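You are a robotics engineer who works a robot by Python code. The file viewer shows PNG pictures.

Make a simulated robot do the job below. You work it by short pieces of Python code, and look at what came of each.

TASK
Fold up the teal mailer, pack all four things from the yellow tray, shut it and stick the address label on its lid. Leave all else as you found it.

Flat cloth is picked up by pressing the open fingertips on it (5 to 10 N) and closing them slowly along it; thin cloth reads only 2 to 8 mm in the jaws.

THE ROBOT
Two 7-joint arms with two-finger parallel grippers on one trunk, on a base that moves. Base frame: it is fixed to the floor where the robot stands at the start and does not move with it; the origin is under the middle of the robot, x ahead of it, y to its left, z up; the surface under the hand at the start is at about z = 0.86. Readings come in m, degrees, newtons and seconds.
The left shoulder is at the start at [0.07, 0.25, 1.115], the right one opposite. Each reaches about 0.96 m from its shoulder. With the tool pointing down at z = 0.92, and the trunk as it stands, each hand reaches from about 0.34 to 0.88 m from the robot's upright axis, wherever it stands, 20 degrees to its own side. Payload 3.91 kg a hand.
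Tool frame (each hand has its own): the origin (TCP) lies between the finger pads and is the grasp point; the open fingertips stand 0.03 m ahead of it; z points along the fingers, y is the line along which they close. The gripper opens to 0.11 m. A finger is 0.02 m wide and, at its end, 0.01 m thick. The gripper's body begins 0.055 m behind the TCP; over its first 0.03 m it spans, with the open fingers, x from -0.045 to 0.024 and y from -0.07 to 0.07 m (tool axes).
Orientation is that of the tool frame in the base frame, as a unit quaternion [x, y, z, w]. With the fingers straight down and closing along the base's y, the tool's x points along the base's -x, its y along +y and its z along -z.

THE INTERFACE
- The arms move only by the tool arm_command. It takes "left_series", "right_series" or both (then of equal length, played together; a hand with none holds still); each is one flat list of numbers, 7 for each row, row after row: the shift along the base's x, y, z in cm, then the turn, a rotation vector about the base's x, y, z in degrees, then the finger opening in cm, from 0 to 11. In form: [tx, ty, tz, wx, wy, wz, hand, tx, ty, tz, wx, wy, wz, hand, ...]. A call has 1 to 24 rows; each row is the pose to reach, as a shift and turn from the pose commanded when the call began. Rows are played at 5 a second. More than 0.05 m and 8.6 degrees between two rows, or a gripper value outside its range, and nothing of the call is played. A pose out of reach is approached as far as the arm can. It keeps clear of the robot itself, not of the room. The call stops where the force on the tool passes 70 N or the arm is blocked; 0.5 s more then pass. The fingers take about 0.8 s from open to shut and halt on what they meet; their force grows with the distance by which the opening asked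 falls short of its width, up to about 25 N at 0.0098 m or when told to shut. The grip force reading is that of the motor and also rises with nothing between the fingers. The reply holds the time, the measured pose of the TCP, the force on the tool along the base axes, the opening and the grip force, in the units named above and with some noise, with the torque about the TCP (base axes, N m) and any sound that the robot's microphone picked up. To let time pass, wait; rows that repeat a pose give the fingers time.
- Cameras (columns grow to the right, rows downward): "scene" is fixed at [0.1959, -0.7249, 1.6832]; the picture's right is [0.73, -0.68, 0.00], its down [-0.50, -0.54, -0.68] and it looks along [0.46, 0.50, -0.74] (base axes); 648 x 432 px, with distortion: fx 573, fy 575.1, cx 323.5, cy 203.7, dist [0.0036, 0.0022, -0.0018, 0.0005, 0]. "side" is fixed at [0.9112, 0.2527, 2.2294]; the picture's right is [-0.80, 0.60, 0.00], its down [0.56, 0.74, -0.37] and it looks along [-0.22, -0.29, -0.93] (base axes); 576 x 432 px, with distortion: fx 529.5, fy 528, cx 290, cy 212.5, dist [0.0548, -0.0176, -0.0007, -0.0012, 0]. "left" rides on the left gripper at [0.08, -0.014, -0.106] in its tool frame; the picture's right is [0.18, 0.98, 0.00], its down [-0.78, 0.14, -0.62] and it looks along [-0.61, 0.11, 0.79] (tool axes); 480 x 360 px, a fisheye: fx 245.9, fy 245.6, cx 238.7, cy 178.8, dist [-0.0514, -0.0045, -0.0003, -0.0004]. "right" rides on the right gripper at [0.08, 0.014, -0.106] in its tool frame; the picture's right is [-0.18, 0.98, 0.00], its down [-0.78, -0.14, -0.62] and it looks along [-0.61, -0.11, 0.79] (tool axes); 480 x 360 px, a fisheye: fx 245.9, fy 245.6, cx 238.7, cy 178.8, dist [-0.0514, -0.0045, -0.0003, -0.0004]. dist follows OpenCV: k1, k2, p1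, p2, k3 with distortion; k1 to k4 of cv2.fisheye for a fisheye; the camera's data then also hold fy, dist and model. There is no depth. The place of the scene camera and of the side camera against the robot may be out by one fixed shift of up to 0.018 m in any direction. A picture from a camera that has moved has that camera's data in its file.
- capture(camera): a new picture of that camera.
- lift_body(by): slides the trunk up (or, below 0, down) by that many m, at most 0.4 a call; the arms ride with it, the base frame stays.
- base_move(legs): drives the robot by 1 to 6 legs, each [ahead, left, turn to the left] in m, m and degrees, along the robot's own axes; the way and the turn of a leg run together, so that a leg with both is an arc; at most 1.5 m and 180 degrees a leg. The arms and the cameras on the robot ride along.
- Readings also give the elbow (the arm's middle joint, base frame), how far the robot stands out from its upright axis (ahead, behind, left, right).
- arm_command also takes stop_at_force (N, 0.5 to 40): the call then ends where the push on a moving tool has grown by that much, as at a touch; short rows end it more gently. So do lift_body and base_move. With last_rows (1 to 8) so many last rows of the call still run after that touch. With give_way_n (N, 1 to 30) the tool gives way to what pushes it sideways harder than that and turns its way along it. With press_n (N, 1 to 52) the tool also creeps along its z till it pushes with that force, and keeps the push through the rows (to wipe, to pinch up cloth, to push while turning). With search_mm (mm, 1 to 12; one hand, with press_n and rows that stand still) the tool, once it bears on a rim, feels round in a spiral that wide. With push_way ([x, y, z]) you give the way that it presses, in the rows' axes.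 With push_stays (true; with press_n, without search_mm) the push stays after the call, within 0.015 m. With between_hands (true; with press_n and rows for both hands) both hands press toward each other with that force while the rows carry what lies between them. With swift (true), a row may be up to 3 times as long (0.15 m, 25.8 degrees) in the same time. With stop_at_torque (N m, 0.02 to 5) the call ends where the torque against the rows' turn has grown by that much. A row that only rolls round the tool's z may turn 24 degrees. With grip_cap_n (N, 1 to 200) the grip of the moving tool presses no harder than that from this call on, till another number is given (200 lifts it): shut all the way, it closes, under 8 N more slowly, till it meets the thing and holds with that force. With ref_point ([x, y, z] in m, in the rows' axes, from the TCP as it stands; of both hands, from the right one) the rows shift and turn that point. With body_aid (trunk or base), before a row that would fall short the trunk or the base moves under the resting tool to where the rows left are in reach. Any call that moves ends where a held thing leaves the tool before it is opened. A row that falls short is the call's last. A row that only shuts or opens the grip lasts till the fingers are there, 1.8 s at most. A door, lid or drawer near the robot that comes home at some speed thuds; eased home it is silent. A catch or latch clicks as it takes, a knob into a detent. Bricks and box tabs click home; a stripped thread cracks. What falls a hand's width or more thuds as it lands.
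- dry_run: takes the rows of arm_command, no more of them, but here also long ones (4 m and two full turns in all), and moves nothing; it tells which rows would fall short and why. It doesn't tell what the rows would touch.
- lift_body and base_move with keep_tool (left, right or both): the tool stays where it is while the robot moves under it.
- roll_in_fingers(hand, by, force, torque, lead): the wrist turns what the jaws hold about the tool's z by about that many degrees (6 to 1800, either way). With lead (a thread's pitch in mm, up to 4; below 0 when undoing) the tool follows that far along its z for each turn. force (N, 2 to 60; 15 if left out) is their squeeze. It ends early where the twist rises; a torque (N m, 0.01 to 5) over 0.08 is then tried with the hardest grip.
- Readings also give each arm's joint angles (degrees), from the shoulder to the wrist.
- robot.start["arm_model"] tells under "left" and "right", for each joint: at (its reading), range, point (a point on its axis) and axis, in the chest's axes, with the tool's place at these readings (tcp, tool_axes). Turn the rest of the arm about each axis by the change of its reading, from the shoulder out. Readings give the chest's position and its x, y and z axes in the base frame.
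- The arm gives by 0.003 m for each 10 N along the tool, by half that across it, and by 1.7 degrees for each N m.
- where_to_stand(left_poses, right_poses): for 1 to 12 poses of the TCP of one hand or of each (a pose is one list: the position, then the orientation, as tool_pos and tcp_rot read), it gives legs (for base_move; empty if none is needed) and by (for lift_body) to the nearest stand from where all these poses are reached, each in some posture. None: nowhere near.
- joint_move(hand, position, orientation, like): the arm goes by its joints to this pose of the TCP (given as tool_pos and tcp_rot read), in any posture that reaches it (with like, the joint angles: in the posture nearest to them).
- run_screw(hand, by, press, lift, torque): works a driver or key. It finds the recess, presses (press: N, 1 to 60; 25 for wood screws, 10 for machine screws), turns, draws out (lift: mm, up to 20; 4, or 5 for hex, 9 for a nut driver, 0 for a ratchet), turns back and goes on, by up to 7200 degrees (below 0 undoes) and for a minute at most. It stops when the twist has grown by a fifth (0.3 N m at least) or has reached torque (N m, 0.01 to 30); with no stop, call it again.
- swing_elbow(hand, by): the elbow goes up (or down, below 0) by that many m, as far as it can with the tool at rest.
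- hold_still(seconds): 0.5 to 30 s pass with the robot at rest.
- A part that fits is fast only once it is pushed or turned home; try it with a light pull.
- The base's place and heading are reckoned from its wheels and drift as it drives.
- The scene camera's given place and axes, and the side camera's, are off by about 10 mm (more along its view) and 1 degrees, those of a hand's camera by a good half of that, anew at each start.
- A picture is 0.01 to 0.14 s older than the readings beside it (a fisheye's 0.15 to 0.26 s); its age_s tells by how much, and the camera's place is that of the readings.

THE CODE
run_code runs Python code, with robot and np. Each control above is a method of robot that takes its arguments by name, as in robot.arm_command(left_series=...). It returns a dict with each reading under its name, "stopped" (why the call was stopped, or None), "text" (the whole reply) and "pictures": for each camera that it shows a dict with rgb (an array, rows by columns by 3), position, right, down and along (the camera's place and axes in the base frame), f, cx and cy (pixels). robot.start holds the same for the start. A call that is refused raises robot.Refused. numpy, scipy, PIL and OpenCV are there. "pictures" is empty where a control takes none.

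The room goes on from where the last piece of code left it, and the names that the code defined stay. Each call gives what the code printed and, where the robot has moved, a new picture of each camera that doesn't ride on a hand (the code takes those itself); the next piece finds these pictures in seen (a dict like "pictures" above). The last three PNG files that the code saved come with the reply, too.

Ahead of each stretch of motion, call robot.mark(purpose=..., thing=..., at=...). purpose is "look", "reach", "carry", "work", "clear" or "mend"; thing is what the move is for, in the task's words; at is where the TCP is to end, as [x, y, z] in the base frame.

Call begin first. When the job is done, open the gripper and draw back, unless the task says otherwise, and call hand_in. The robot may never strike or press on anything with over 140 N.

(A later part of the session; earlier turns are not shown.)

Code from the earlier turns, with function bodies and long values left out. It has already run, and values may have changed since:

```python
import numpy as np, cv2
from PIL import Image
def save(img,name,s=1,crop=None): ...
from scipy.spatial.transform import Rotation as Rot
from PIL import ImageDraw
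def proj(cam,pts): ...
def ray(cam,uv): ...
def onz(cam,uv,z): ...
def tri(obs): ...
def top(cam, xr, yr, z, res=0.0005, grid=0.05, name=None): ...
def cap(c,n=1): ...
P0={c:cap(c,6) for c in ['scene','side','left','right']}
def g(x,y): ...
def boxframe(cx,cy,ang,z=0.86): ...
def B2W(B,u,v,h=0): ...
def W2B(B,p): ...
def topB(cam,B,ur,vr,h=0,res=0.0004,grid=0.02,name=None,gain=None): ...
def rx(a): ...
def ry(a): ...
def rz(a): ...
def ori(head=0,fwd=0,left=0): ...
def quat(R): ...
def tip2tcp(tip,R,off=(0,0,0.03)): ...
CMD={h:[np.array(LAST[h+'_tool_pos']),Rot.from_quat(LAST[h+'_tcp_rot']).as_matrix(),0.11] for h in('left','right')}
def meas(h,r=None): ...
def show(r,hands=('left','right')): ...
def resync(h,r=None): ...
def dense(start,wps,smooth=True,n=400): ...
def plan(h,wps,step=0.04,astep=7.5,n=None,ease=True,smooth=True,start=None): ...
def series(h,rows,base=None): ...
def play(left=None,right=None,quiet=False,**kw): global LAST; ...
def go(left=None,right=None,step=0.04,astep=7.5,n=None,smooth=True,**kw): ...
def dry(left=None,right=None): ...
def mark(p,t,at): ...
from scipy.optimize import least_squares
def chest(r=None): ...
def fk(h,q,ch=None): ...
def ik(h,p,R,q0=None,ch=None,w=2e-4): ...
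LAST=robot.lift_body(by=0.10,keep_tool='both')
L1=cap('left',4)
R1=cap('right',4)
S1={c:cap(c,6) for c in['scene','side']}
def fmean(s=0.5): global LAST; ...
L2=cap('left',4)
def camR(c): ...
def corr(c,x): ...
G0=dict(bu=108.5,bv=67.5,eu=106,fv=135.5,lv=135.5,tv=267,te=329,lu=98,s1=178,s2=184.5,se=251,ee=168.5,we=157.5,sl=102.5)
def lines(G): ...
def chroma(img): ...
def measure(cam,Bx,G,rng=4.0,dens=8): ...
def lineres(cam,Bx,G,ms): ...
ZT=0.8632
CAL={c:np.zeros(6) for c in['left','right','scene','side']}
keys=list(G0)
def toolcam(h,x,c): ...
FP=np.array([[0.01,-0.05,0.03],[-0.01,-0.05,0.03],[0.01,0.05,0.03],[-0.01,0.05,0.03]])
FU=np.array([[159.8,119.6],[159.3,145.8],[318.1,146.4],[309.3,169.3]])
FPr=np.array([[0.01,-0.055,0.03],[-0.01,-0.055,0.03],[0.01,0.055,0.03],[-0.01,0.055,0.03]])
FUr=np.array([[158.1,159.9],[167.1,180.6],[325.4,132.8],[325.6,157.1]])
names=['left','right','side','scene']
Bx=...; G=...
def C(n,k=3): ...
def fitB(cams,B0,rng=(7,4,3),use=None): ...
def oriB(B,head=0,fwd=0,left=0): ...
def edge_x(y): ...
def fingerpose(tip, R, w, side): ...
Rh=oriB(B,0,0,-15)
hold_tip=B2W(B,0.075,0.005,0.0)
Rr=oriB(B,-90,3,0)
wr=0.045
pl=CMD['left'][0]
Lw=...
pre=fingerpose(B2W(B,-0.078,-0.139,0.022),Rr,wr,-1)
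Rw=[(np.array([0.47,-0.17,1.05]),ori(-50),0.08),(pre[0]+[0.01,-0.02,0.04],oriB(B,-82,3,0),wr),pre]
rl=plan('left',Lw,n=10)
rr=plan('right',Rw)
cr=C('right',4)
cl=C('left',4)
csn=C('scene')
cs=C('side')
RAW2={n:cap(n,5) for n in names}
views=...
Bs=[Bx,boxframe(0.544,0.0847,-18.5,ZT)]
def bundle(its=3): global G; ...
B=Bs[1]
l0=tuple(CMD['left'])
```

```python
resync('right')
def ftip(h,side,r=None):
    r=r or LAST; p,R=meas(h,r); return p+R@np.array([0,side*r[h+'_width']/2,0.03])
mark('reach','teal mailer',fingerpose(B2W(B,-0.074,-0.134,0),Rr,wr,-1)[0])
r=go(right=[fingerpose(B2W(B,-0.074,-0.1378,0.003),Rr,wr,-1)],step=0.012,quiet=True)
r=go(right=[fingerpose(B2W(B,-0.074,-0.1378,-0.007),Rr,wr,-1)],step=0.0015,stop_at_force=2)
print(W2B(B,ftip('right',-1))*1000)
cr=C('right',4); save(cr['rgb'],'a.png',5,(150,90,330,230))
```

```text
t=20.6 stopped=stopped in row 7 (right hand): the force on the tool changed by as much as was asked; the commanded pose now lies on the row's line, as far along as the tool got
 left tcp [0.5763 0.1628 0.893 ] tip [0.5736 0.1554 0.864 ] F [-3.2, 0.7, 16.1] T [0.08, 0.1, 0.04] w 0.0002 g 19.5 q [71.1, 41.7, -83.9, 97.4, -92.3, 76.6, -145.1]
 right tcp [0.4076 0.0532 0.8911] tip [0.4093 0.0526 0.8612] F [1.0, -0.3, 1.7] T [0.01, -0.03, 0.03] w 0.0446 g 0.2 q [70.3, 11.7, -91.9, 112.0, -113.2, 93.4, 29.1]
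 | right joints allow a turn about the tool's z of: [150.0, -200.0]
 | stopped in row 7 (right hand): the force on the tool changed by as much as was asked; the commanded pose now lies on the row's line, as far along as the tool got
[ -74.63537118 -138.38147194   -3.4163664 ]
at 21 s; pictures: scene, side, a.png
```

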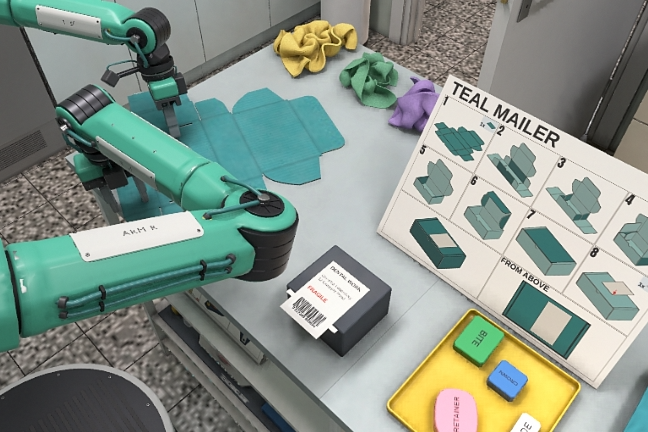

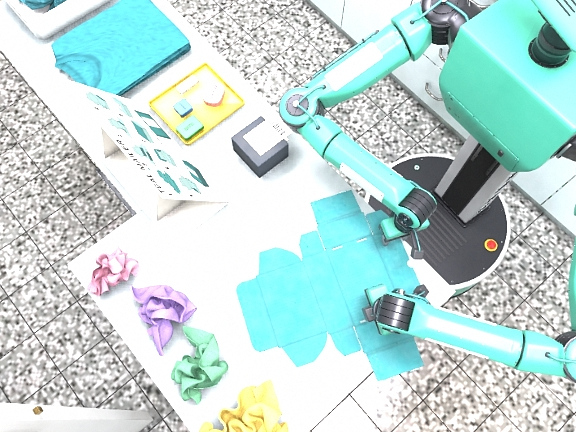

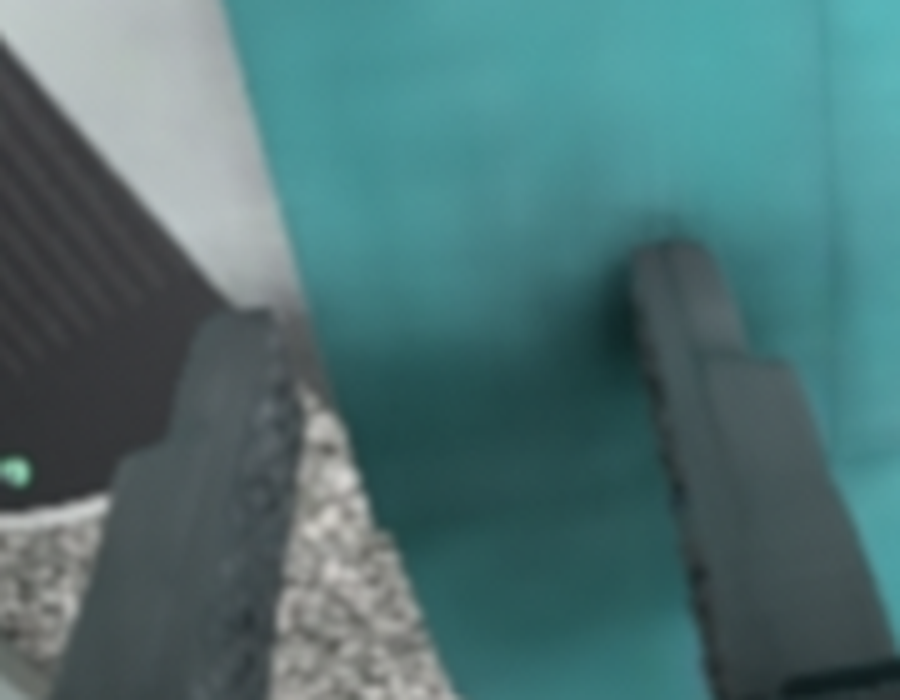

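```python
mark('work','teal mailer',CMD['right'][0]+B['v']*0.005)
t0=ftip('right',-1); b0=W2B(B,t0)
Rr=oriB(B,-90,4.5,0)
r=go(right=[fingerpose(B2W(B,b0[0],-0.1310,b0[2]+0.0002),Rr,wr,-1)],step=0.0012,stop_at_force=3.5)
print(W2B(B,ftip('right',-1))*1000)
cr=C('right',4); save(cr['rgb'],'a.png',5,(150,90,330,230)); fitB([cr],B,rng=(5,3)); fitB([C('side')],B,rng=(5,3))
```

```text
t=22.3 stopped=stopped in row 6 (right hand): the force on the tool changed by as much as was asked; the commanded pose now lies on the row's line, as far along as the tool got
 left tcp [0.5764 0.1628 0.893 ] tip [0.5738 0.1554 0.864 ] F [-3.3, 0.9, 15.0] T [0.06, 0.08, 0.0] w 0.0002 g 19.4 q [71.1, 41.7, -83.9, 97.4, -92.3, 76.5, -145.1]
 right tcp [0.4108 0.0516 0.8926] tip [0.4128 0.0511 0.8627] F [-1.0, 1.3, 1.9] T [0.0, 0.05, 0.01] w 0.0444 g 0.0 q [70.5, 12.0, -92.0, 112.0, -113.6, 93.3, 28.9]
 | right joints allow a turn about the tool's z of: [150.0, -200.0]
 | stopped in row 6 (right hand): the force on the tool changed by as much as was asked; the commanded pose now lies on the row's line, as far along as the tool got
[ -74.9587606  -134.50220672   -2.05993128]
fit [  0.5452   0.0872 -18.8132] [18] 0.66
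fit [  0.5436   0.0855 -18.8516] [73] 0.3
at 22 s; pictures: scene, side, a.png
```

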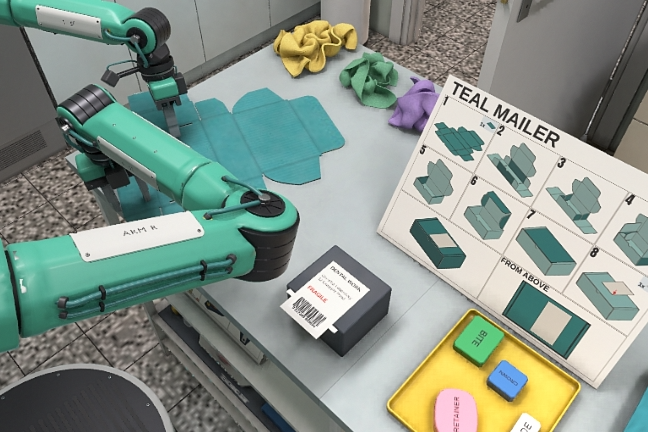

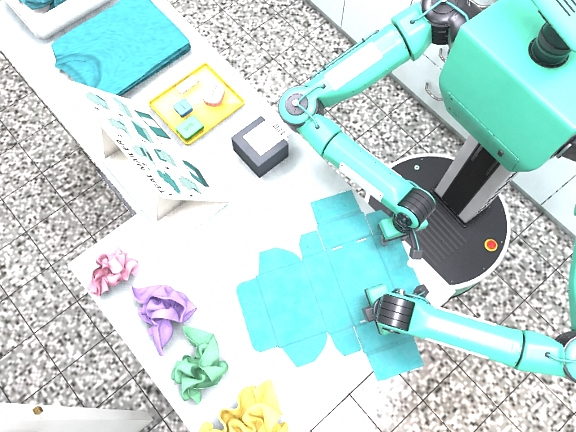

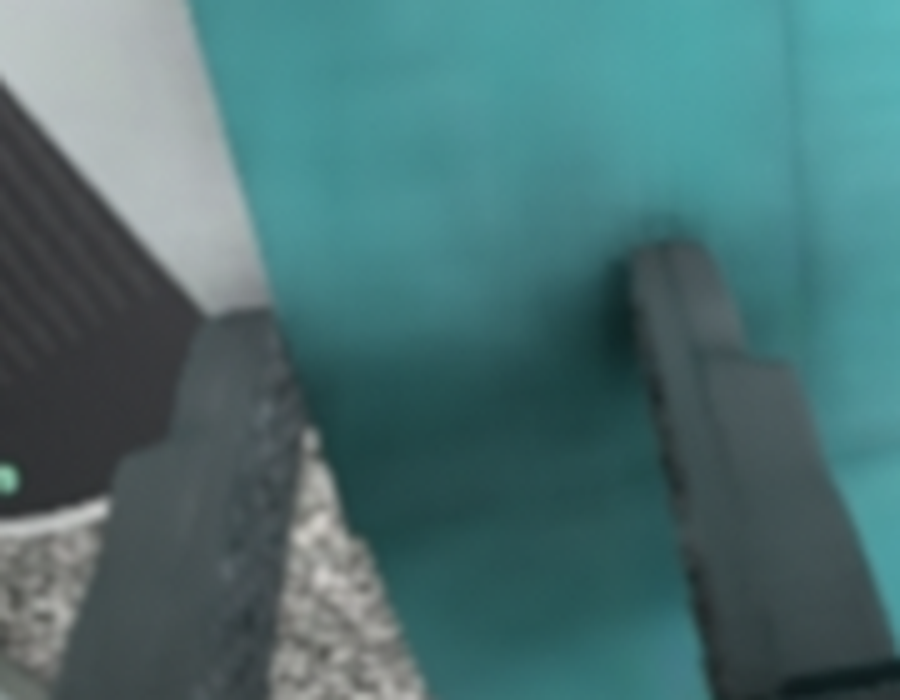

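```python
b0=W2B(B,ftip('right',-1)); Rw_=0.068
rows=[]
for th,dl,tl in[(0,1.2,4.5),(2,1.7,4.5),(5,2.2,5),(9,2.7,7),(14,3.1,9),(20,3.5,12),(27,3.9,15),(35,4.3,15)]:
    t=np.radians(th)
    rows.append(fingerpose(B2W(B,b0[0],b0[1]+Rw_*(1-np.cos(t))+dl/1000,b0[2]+Rw_*np.sin(t)),oriB(B,-90,tl,0),wr,-1))
mark('work','teal mailer',rows[-1][0])
r=play(right=rows)
print(W2B(B,ftip('right',-1))*1000)
cr=C('right',2); cl=C('left',2); save(cr['rgb'],'a.png',2); save(cl['rgb'],'b.png',2)
```

```text
t=24.8 stopped=None
 left tcp [0.577  0.1627 0.8934] tip [0.5744 0.1553 0.8644] F [-3.1, 2.2, 17.7] T [0.08, 0.08, 0.02] w 0.0002 g 19.5 q [71.1, 41.7, -83.9, 97.4, -92.4, 76.5, -145.0]
 right tcp [0.421  0.0485 0.9329] tip [0.4282 0.0459 0.9039] F [0.7, -0.4, 0.7] T [0.05, -0.05, -0.03] w 0.0444 g 0.0 q [76.0, 9.6, -92.8, 115.4, -116.9, 99.9, 33.5]
 | right joints allow a turn about the tool's z of: [150.0, -210.0]
[ -74.9888527  -117.57529947   35.02630308]
at 25 s; pictures: scene, side, a.png, b.png
```

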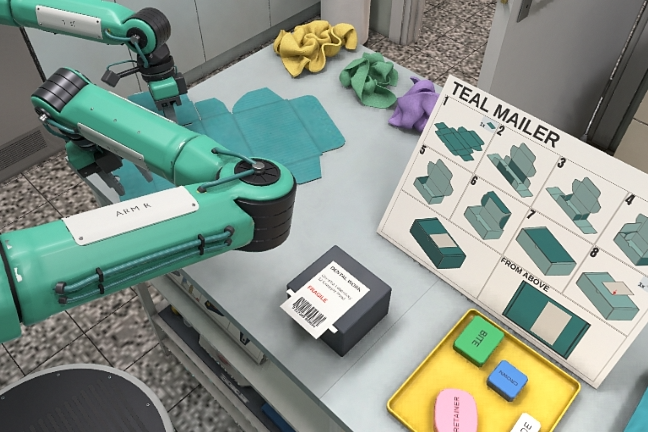

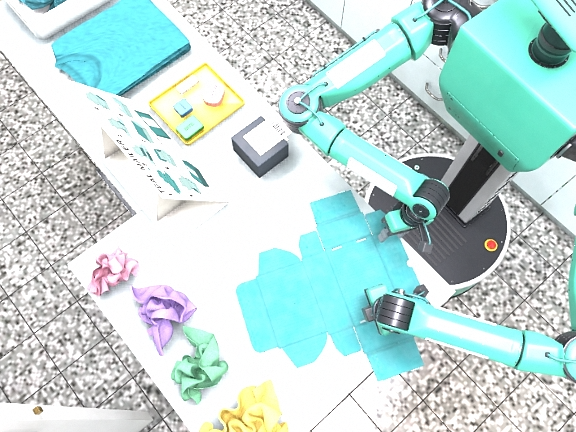

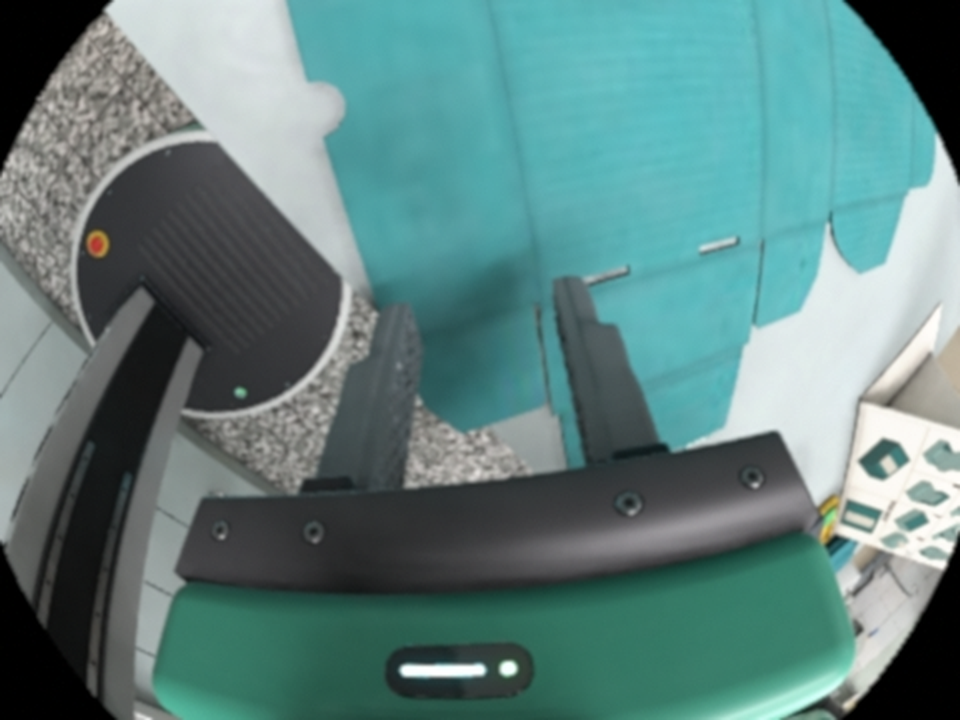

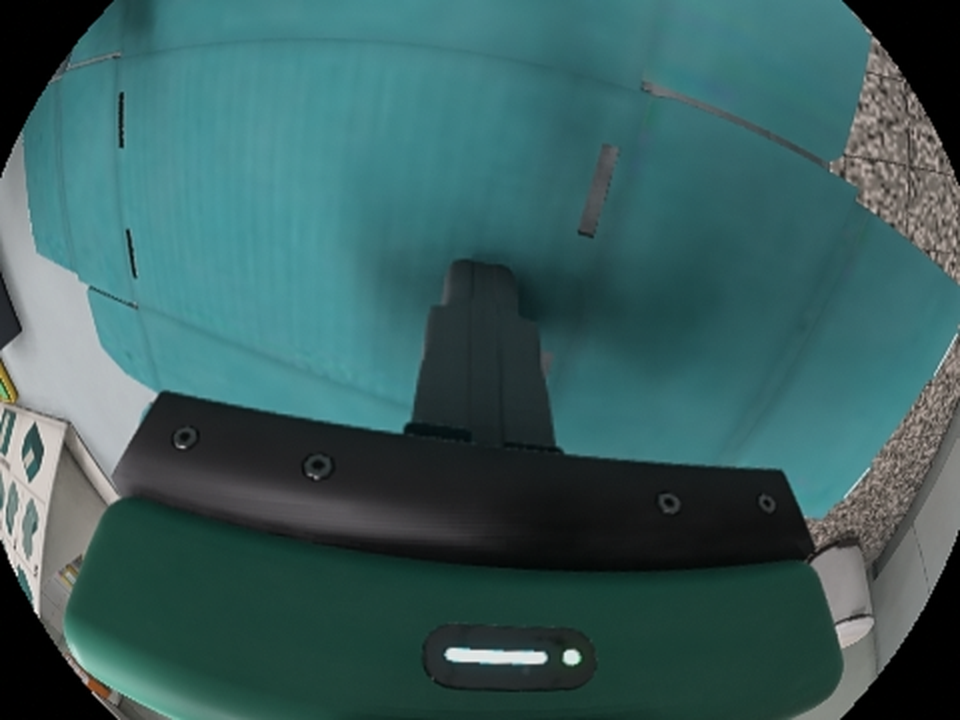

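```python
cs=C('side',5); csn=C('scene',5); cr=C('right',5); cl=C('left',5)
for c in(cr,cl,csn,cs): fitB([c],B,rng=(5,3))
Bn=fitB([cs,csn],B,rng=(5,3))
topB(cr,Bn,(-0.2,0.1),(-0.18,0.08),name='a.png',res=0.0003,grid=0.01)
topB(cs,Bn,(-0.28,0.28),(-0.18,0.36),name='b.png',res=0.0005)
```

```text
fit [  0.5463   0.0872 -18.8118] [36] 0.98
fit [  0.5443   0.0857 -18.5557] [27] 0.61
fit [  0.5446   0.0854 -18.5799] [40] 0.24
fit [  0.5444   0.0851 -18.5281] [74] 0.29
fit [  0.5445   0.0852 -18.5466] [74, 40] 0.29
at 25 s; pictures: a.png, b.png
```

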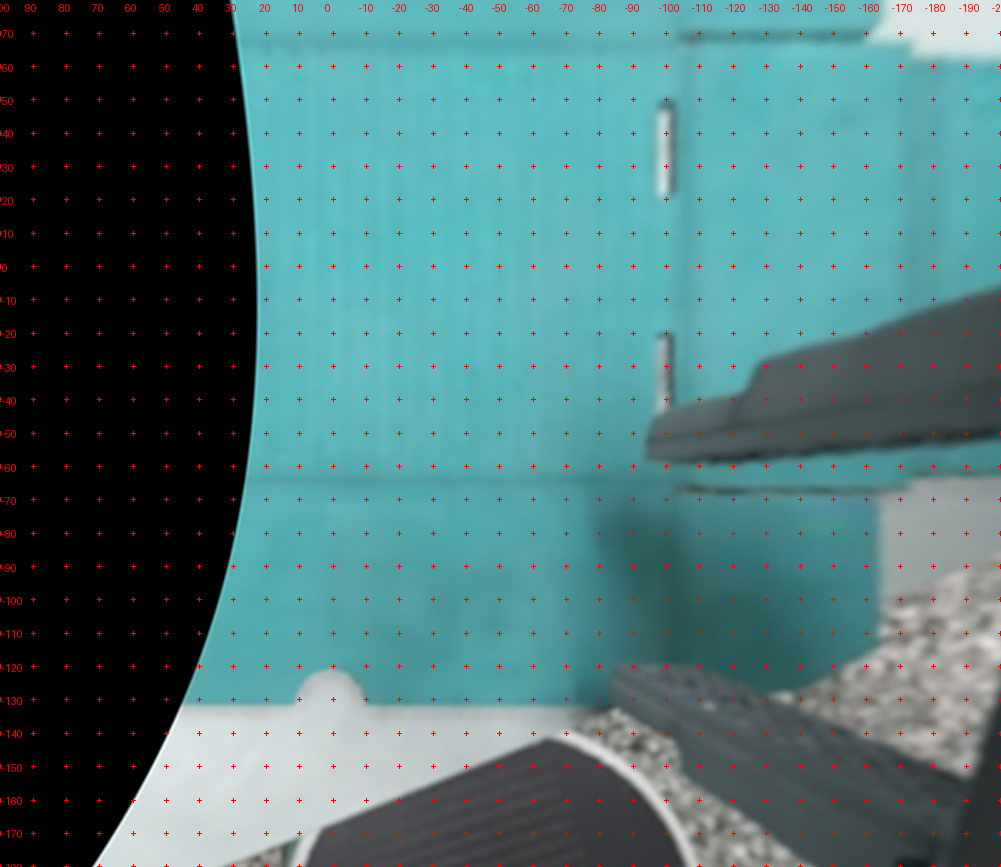

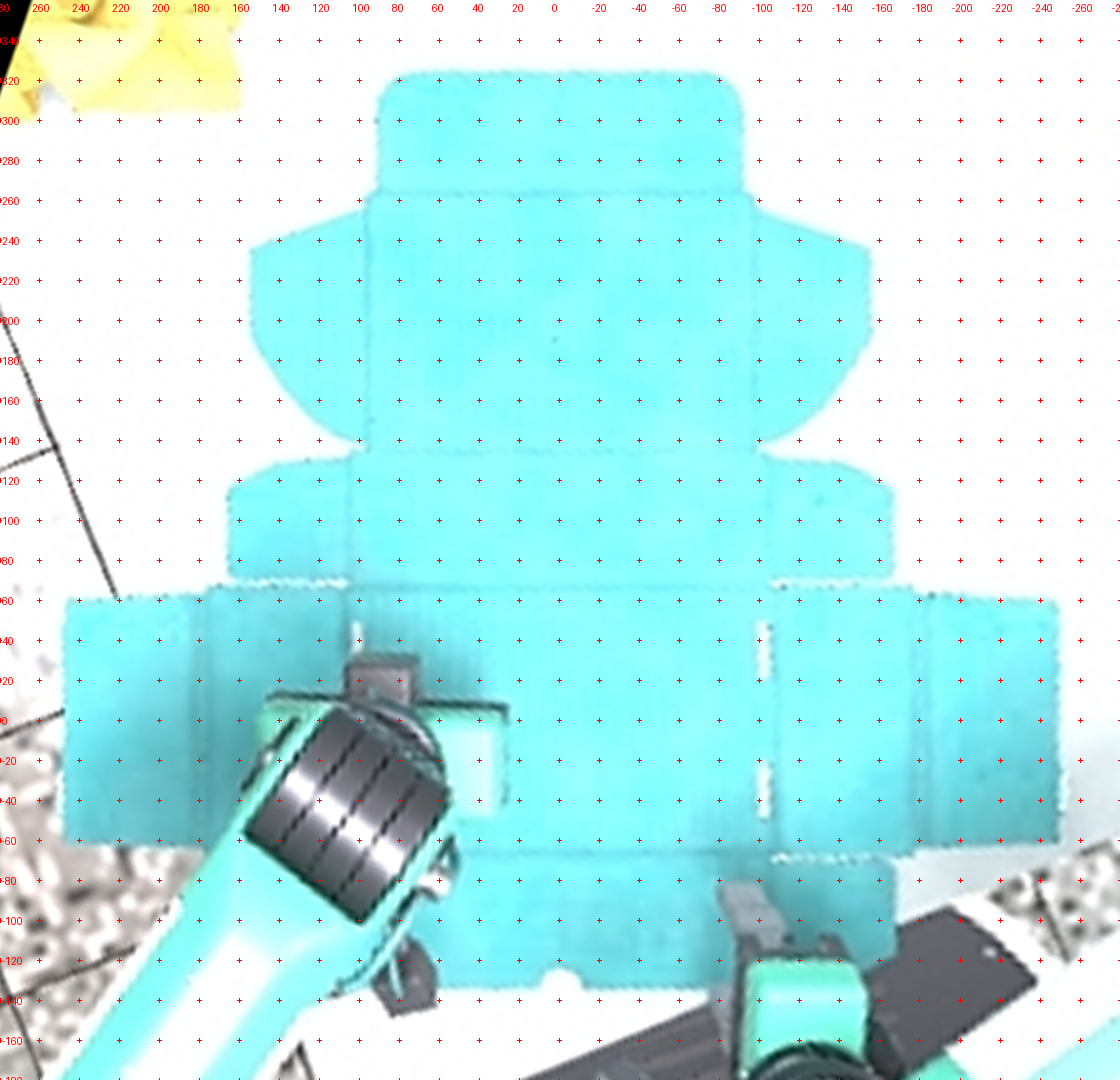

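```python
B=Bn; resync('right'); wr=0.055
def edgepose(th,tl,dl,u=-0.113,dep=0.010):
    t=np.radians(th); a=np.radians(tl)
    v=-0.0661-0.068*np.cos(t)+dl/1000+dep*np.sin(a); z=-0.002+0.068*np.sin(t)-dep*np.cos(a)
    return fingerpose(B2W(B,u,v,z),oriB(B,-90,tl,0),wr,-1)
R20=oriB(B,-90,20,0)
wps=[fingerpose(B2W(B,-0.108,-0.136,0.018),R20,wr,-1),fingerpose(B2W(B,-0.113,-0.138,-0.002),R20,wr,-1),fingerpose(B2W(B,-0.113,-0.1365,-0.011),R20,wr,-1)]
rows=plan('right',wps,step=0.012)+[edgepose(0,20,-2),edgepose(0,20,-0.3)]
mark('mend','teal mailer',rows[-1][0])
r=play(right=rows)
print(W2B(B,ftip('right',-1))*1000)
cr=C('right',2); save(cr['rgb'],'a.png',5,(150,90,330,230))
```

```text
t=26.9 stopped=None
 left tcp [0.577  0.1627 0.8935] tip [0.5745 0.1553 0.8645] F [-2.1, 1.5, 15.9] T [0.08, 0.06, -0.01] w 0.0002 g 19.8 q [71.1, 41.6, -83.9, 97.3, -92.5, 76.5, -145.1]
 right tcp [0.3986 0.0158 0.8894] tip [0.4084 0.0125 0.8612] F [-2.2, -0.9, -1.1] T [-0.02, 0.05, 0.04] w 0.0550 g 1.0 q [75.1, 12.0, -101.7, 120.9, -125.8, 98.2, 39.2]
 | right joints allow a turn about the tool's z of: [150.0, -230.0]
[-112.22974672 -131.73039521  -11.43178432]
at 27 s; pictures: scene, side, a.png
```

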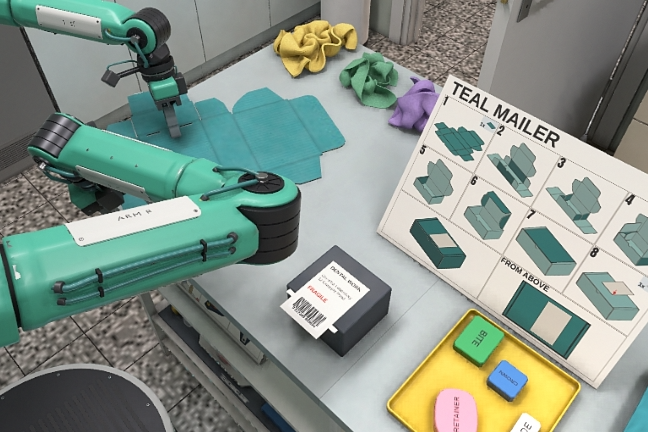

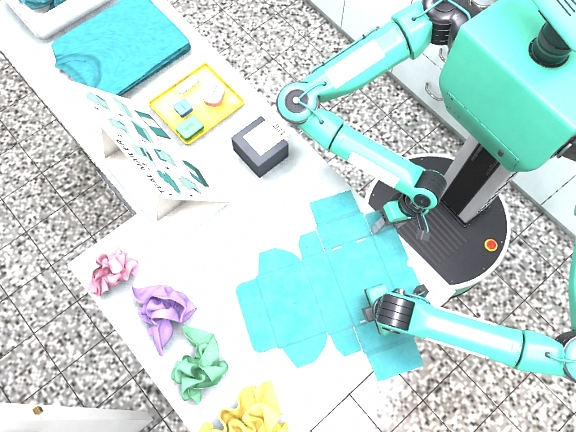

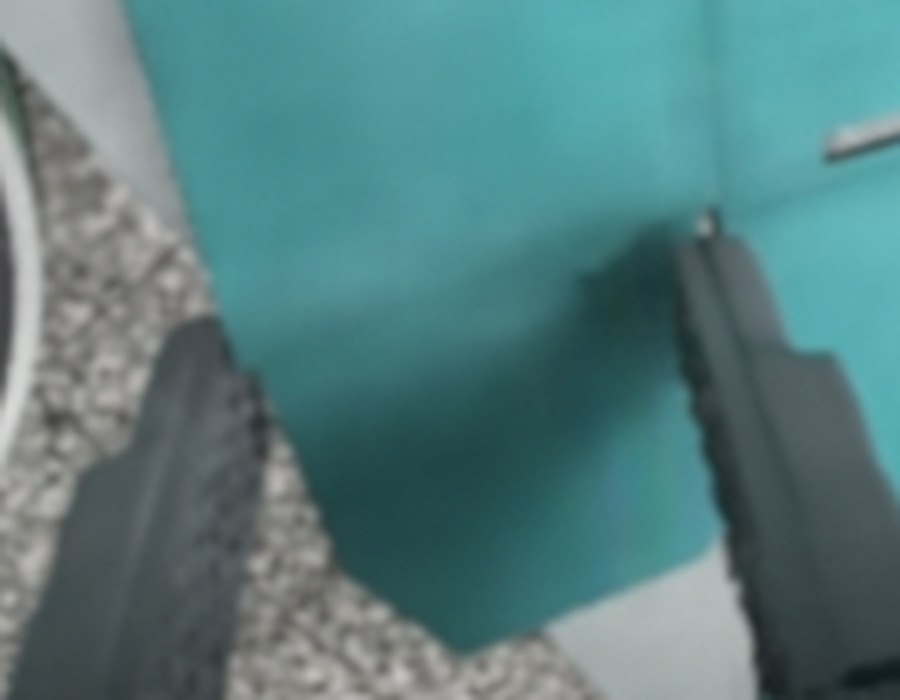

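```python
rows=[edgepose(*a) for a in[(3,20,0.2),(7,21,0.6),(12,24,1.0),(18,27,1.3),(26,30,1.6),(35,30,2)]]
mark('work','teal mailer',rows[-1][0])
r=play(right=rows+[rows[-1]]*2)
print(W2B(B,ftip('right',-1))*1000)
cr=C('right',2); cl=C('left',2); save(cr['rgb'],'a.png',2); save(cl['rgb'],'b.png',2)
```

```text
t=28.7 stopped=None
 left tcp [0.578  0.1616 0.8956] tip [0.5758 0.154  0.8667] F [2.4, -1.7, 17.0] T [-0.07, -0.1, 0.12] w 0.0002 g 19.9 q [71.1, 41.7, -83.7, 97.4, -92.7, 75.9, -145.2]
 right tcp [0.4072 0.0118 0.9317] tip [0.4213 0.007  0.9057] F [-4.8, -2.7, -2.0] T [-0.07, 0.17, 0.08] w 0.0556 g 2.5 q [85.9, 7.8, -107.0, 123.8, -123.6, 100.0, 46.6]
 | right joints allow a turn about the tool's z of: [140.0, -240.0]
[-113.471331   -116.00394787   28.64715785]
at 29 s; pictures: scene, side, a.png, b.png
```

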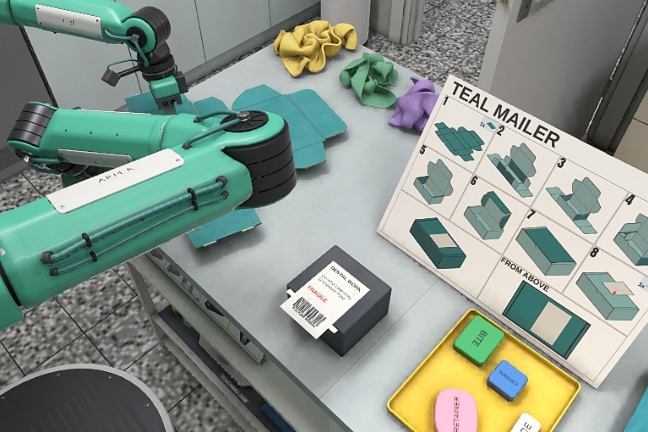

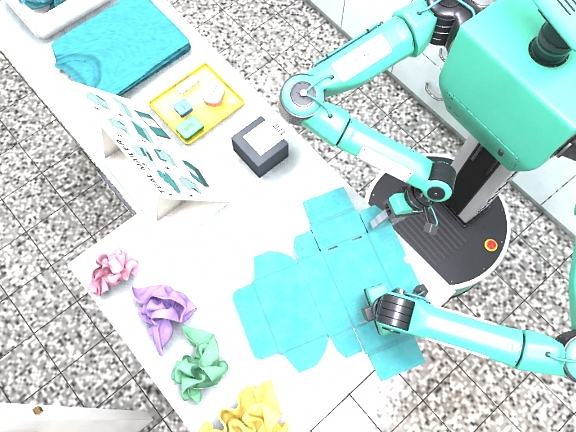

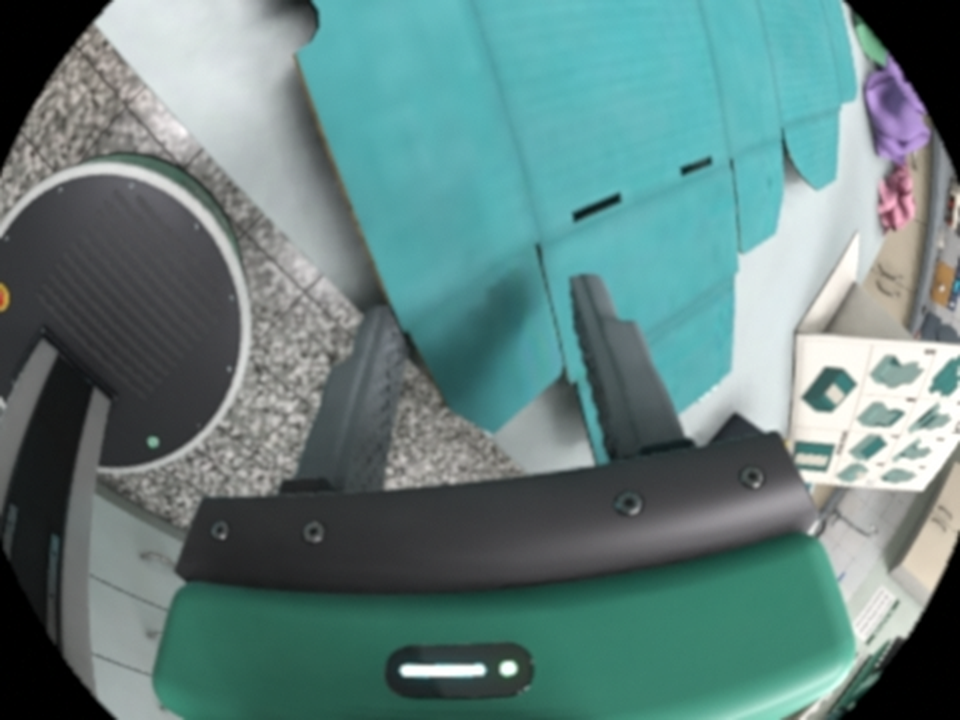

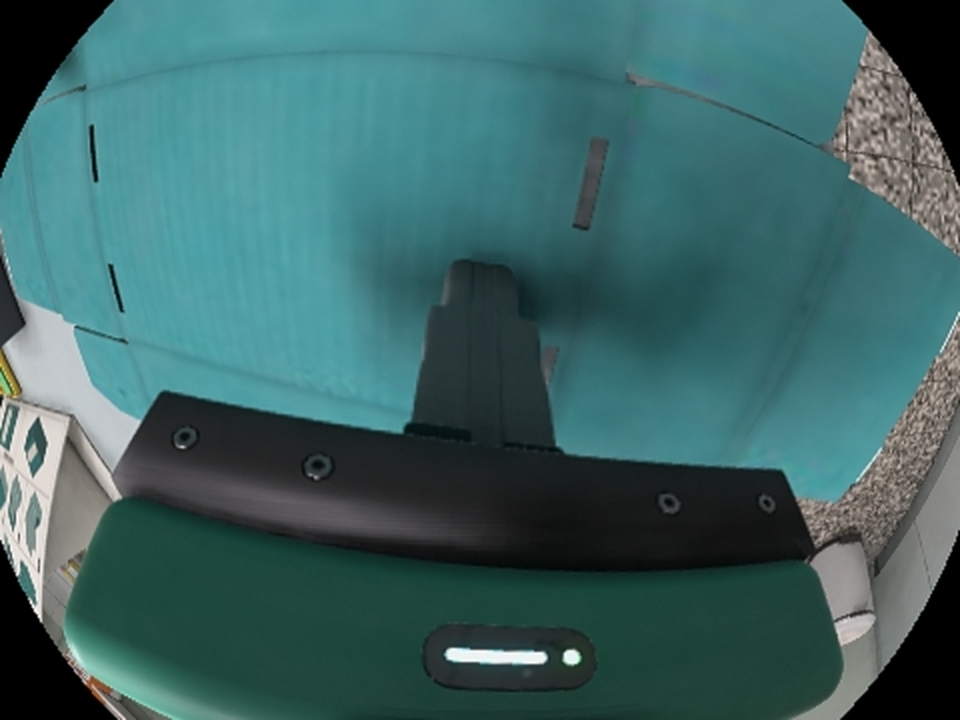

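```python
TH=0.002
def mir(poly,su=1,sv=1): return [(su*a,sv*b) for a,b in poly]
ear=[(105,70.5),(164,70.5),(166.6,73),(166.6,116),(142,129),(105,132)]
wing=[(96.6,136),(110,141),(125,152),(140,170),(155,194),(155,236),(96.6,255)]
# name: parent, hinge point (u,v), outward direction (u,v), polygon
PAN={'base':(None,None,None,[(107.6,66.1),(-107.6,66.1),(-107.6,-66.1),(107.6,-66.1)]),
 'F':('base',(0,-66.1),(0,-1),[(105,-66.1),(105,-134.2),(10,-134.2),(7,-127),(0,-124),(-7,-127),(-10,-134.2),(-105,-134.2),(-105,-66.1)]),
 'K':('base',(0,66.1),(0,1),[(105,66.1),(105,134.6),(-105,134.6),(-105,66.1)]),
 'lid':('K',(0,134.6),(0,1),[(96.6,134.6),(96.6,263.2),(-96.6,263.2),(-96.6,134.6)]),
 'tuck':('lid',(0,263.2),(0,1),[(91,263.2),(90,310),(84,321),(75,324.5),(-75,324.5),(-84,321),(-90,310),(-91,263.2)])}
for s,n in((1,'L'),(-1,'R')):
    PAN['eF'+n]=('F',(s*105,0),(s,0),mir(ear,s,-1)); PAN['eK'+n]=('K',(s*105,0),(s,0),mir(ear,s,1)); PAN['w'+n]=('lid',(s*96.6,0),(s,0),mir(wing,s,1))
    PAN['o'+n]=('base',(s*107.6,0),(s,0),mir([(107.6,66),(176,66),(176,-66),(107.6,-66)],s))
    PAN['s'+n]=('o'+n,(s*176,0),(s,0),mir([(176,62.5),(182.5,62.5),(182.5,-62.5),(176,-62.5)],s))
    PAN['i'+n]=('s'+n,(s*182.5,0),(s,0),mir([(182.5,62.5),(249,59.5),(249,-59.5),(182.5,-62.5)],s))
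def panT(S,name):
    """4x4 from flat coords (v,u,h in m) to world. S: x,y,ang,(z,roll,pitch), hinge angles in deg"""
    par,hp,d,_=PAN[name]
    T=np.eye(4)
    if par is None:
        T[:3,:3]=rz(S['ang'])@rx(S.get('roll',0))@ry(S.get('pitch',0)); T[:3,3]=[S['x'],S['y'],ZT+S.get('z',0)]; return T
    dd=np.array([d[1],d[0],0.]); ax=np.cross(dd,[0,0,1.]); R=Rot.from_rotvec(ax*np.radians(S.get(name,0))).as_matrix()
    p=np.array([hp[1]/1000,hp[0]/1000,-TH/2*0]); T[:3,:3]=R; T[:3,3]=p-R@p
    return panT(S,par)@T
def pp(S,name,uv,h=0):
    uv=np.asarray(uv,float).reshape(-1,2); T=panT(S,name)
    return (np.c_[uv[:,1]/1000,uv[:,0]/1000,np.full(len(uv),h/1000)]@T[:3,:3].T+T[:3,3])
SLOTS=[[(s*101.9,t*22),(s*101.9,t*49)] for s in(1,-1) for t in(1,-1)]
def overlay(cam,S,name,sc=2,crop=None,only=None,extra=None,col=(255,0,0)):
    img=cam['rgb']; x0,y0=0,0
    if crop: x0,y0,x1,y1=crop; img=img[y0:y1,x0:x1]
    im=Image.fromarray(np.ascontiguousarray(img)); im=im.resize((int(im.width*sc),int(im.height*sc)),Image.LANCZOS); dr=ImageDraw.Draw(im)
    def seg(a,b,c):
        uv=proj(cam,np.linspace(a,b,12))
        if uv.min()>-900: dr.line([tuple((q-[x0,y0]+0.5)*sc-0.5) for q in uv],fill=c,width=1)
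    if S:
        for n,(par,hp,d,poly) in PAN.items():
            if only and n not in only: continue
            W=pp(S,n,poly)
            for i in range(len(W)): seg(W[i],W[(i+1)%len(W)],col)
        if not only or 'base' in only:
            for sl in SLOTS: seg(*pp(S,'base',sl),(255,255,0))
    for a,b in extra or []: seg(a,b,(255,255,0))
    im.save(name)
def fitS(S,free,obs,prior=None):
    """obs: (cam, panel, (u,v), pixel)"""
    def f(x):
        s=dict(S); s.update(zip(free,x))
        r=[(proj(c,pp(s,n,uv))[0]-np.array(px)) for c,n,uv,px in obs]
        return np.concatenate(r+[[(s[k]-m)/sd for k,(m,sd) in (prior or {}).items()]])
    r=least_squares(f,[S.get(k,0) for k in free],x_scale=[0.001 if k in('x','y','z') else 1 for k in free],loss='soft_l1')
    s=dict(S); s.update(zip(free,map(float,r.x))); print({k:round(s[k],4 if k in 'xyz' else 1) for k in free},'res',np.abs(r.fun).round(1)); return s
cs=C('side',4); csn=C('scene',4); cr=C('right',4); cl=C('left',4)
h2=lambda x,y:((x+.5)/2-.5,(y+.5)/2-.5)
obs=[(cr,'base',(-101.9,-49),h2(574,217)),(cr,'base',(-101.9,-22),h2(621,198)),(cr,'base',(-101.9,22),h2(681,171)),(cr,'base',(-101.9,49),h2(712,160)),
(cl,'base',(101.9,-49),h2(599,139)),(cl,'base',(101.9,-22),h2(581,230)),(cl,'base',(101.9,22),h2(552,347)),(cl,'base',(-101.9,-49),h2(92,125)),(cl,'base',(-101.9,-22),h2(96,182)),(cl,'base',(-101.9,22),h2(111,265)),(cl,'base',(-101.9,49),h2(120,312)),
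(cr,'F',(-10,-134.2),h2(297,54)),(cr,'eFR',(-166.6,-116),h2(496,431))]
S=dict(x=B['o'][0],y=B['o'][1],ang=B['ang'])
S=fitS(S,['x','y','ang','z','roll','pitch','F'],obs)
overlay(cr,S,'a.png'); overlay(cs,S,'b.png',4,(210,170,450,400)); overlay(csn,S,'c.png',4,(100,60,370,270))
```

```text
{'x': 0.5529, 'y': 0.0805, 'ang': -15.0, 'z': 0.0084, 'roll': -5.4, 'pitch': 0.1, 'F': 12.9} res [0.3 1.1 0.  0.3 0.6 0.9 0.1 0.4 0.4 0.3 0.1 1.7 0.  0.5 0.4 0.5 0.8 0.4
 0.7 0.5 2.1 0.5 0.  0.4 0.7 0.8]
at 29 s; pictures: a.png, b.png, c.png
```

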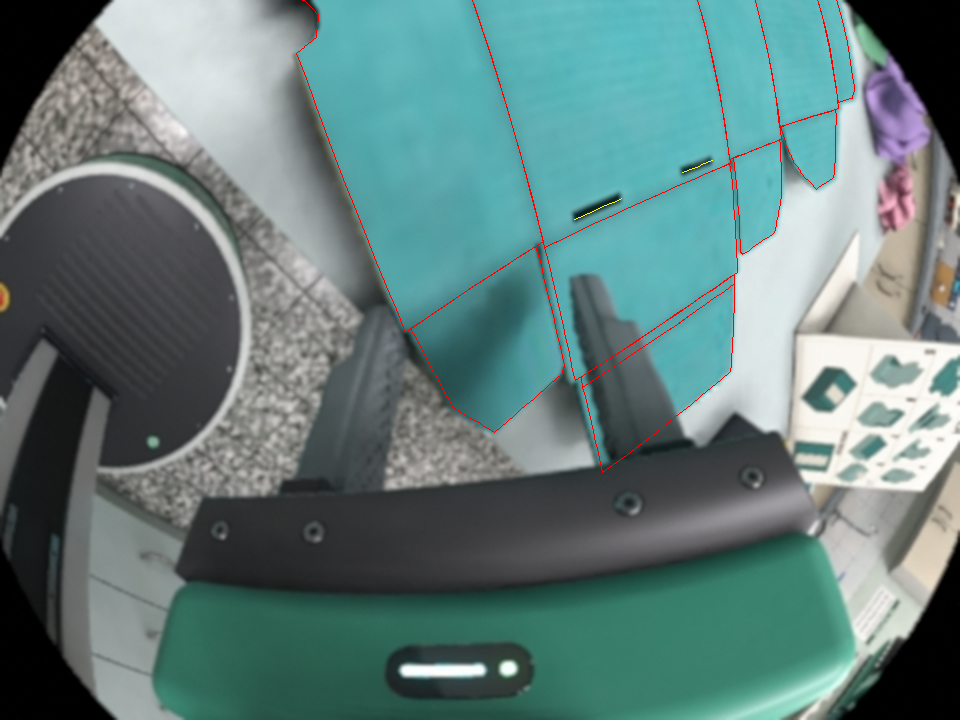

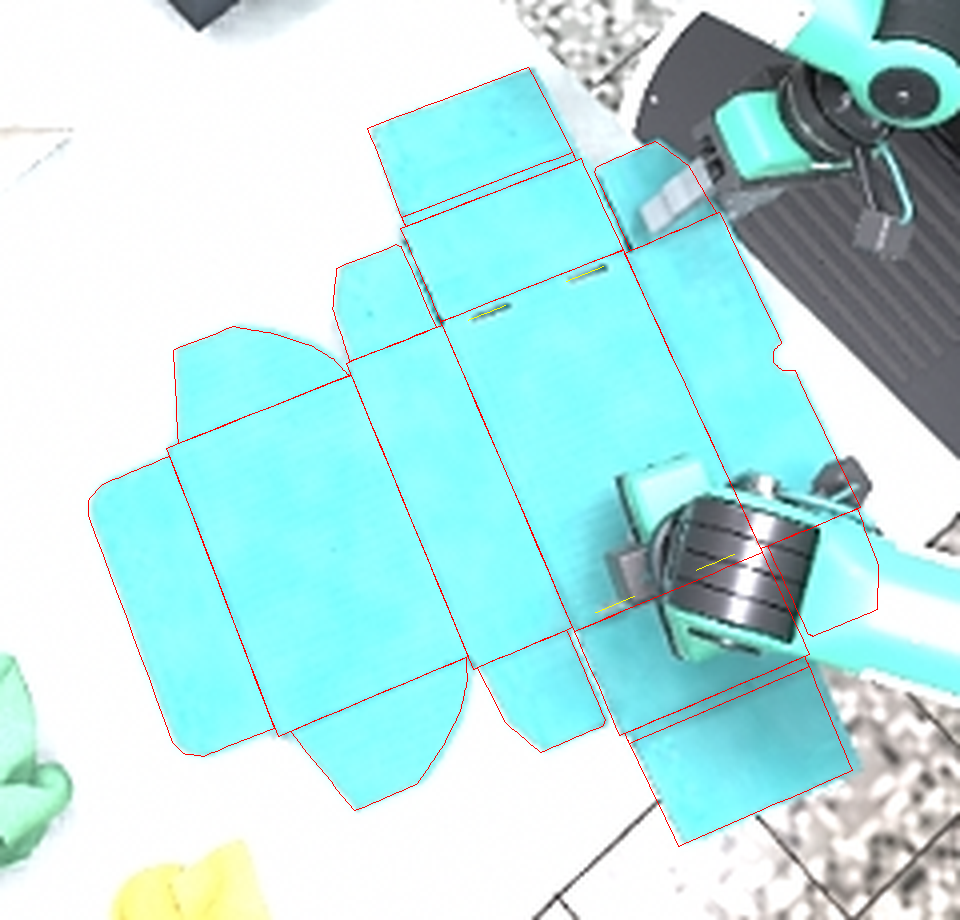

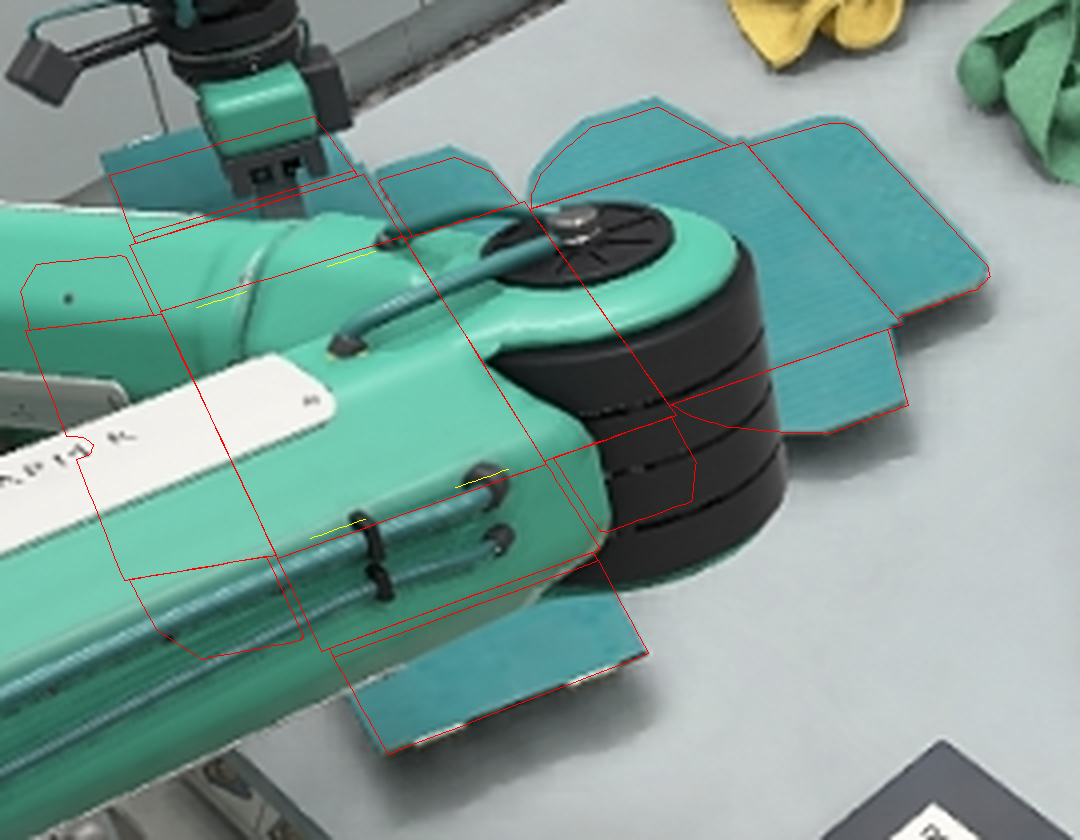

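```python
B=boxframe(0.5527,0.0797,-15.0,ZT)
print(W2B(B,ftip('right',-1))*1000, W2B(B,pp(S,'F',(-105,-134.2))[0])*1000)
resync('right'); resync('left')
u_=-0.113
tgt=edgepose(24,30,1.0,u=u_,dep=0.011)
print(W2B(B,tgt[0]+tgt[1]@[0,-wr/2,0.03])*1000)
rr=plan('right',[tgt],n=5,ease=False)
l0=tuple(CMD['left'])
rl=[(l0[0]+[0,0,-0.009*k/5],l0[1],0.0) for k in range(1,6)]
mark('work','teal mailer',tgt[0])
r=play(left=rl+[rl[-1]]*2,right=rr+[rr[-1]]*2)
print(W2B(B,ftip('right',-1))*1000)
cr=C('right',2); cl=C('left',2); cs=C('side')
S=dict(x=B['o'][0],y=B['o'][1],ang=B['ang'],F=24)
overlay(cr,S,'a.png'); overlay(cl,S,'b.png'); overlay(cs,S,'c.png',4,(210,170,450,400))
```

```text
[-102.91366957 -132.15977643   28.64715785] [-102.15389114 -132.54180156   33.61309733]
[-113.         -121.72109112   16.13181229]
!! off left [ 0.0008 -0.0021  0.006 ] 0.4
t=30.2 stopped=None
 left tcp [0.5788 0.1595 0.8926] tip [0.5766 0.1517 0.8637] F [4.7, -6.2, 27.0] T [-0.18, -0.02, 0.23] w 0.0002 g 19.5 q [70.7, 41.6, -83.7, 97.2, -92.9, 75.3, -145.3]
 right tcp [4.150e-01 6.000e-04 9.187e-01] tip [ 0.4296 -0.0033  0.8928] F [-3.2, 2.3, -3.4] T [0.01, 0.07, -0.01] w 0.0557 g 2.1 q [85.8, 10.4, -109.3, 124.7, -127.6, 96.7, 43.9]
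 | left joints allow a turn about the tool's z of: [20.0, -320.0]
 | right joints allow a turn about the tool's z of: [140.0, -240.0]
[-111.70511215 -121.55210207   15.57248246]
at 30 s; pictures: scene, side, a.png, b.png, c.png
```

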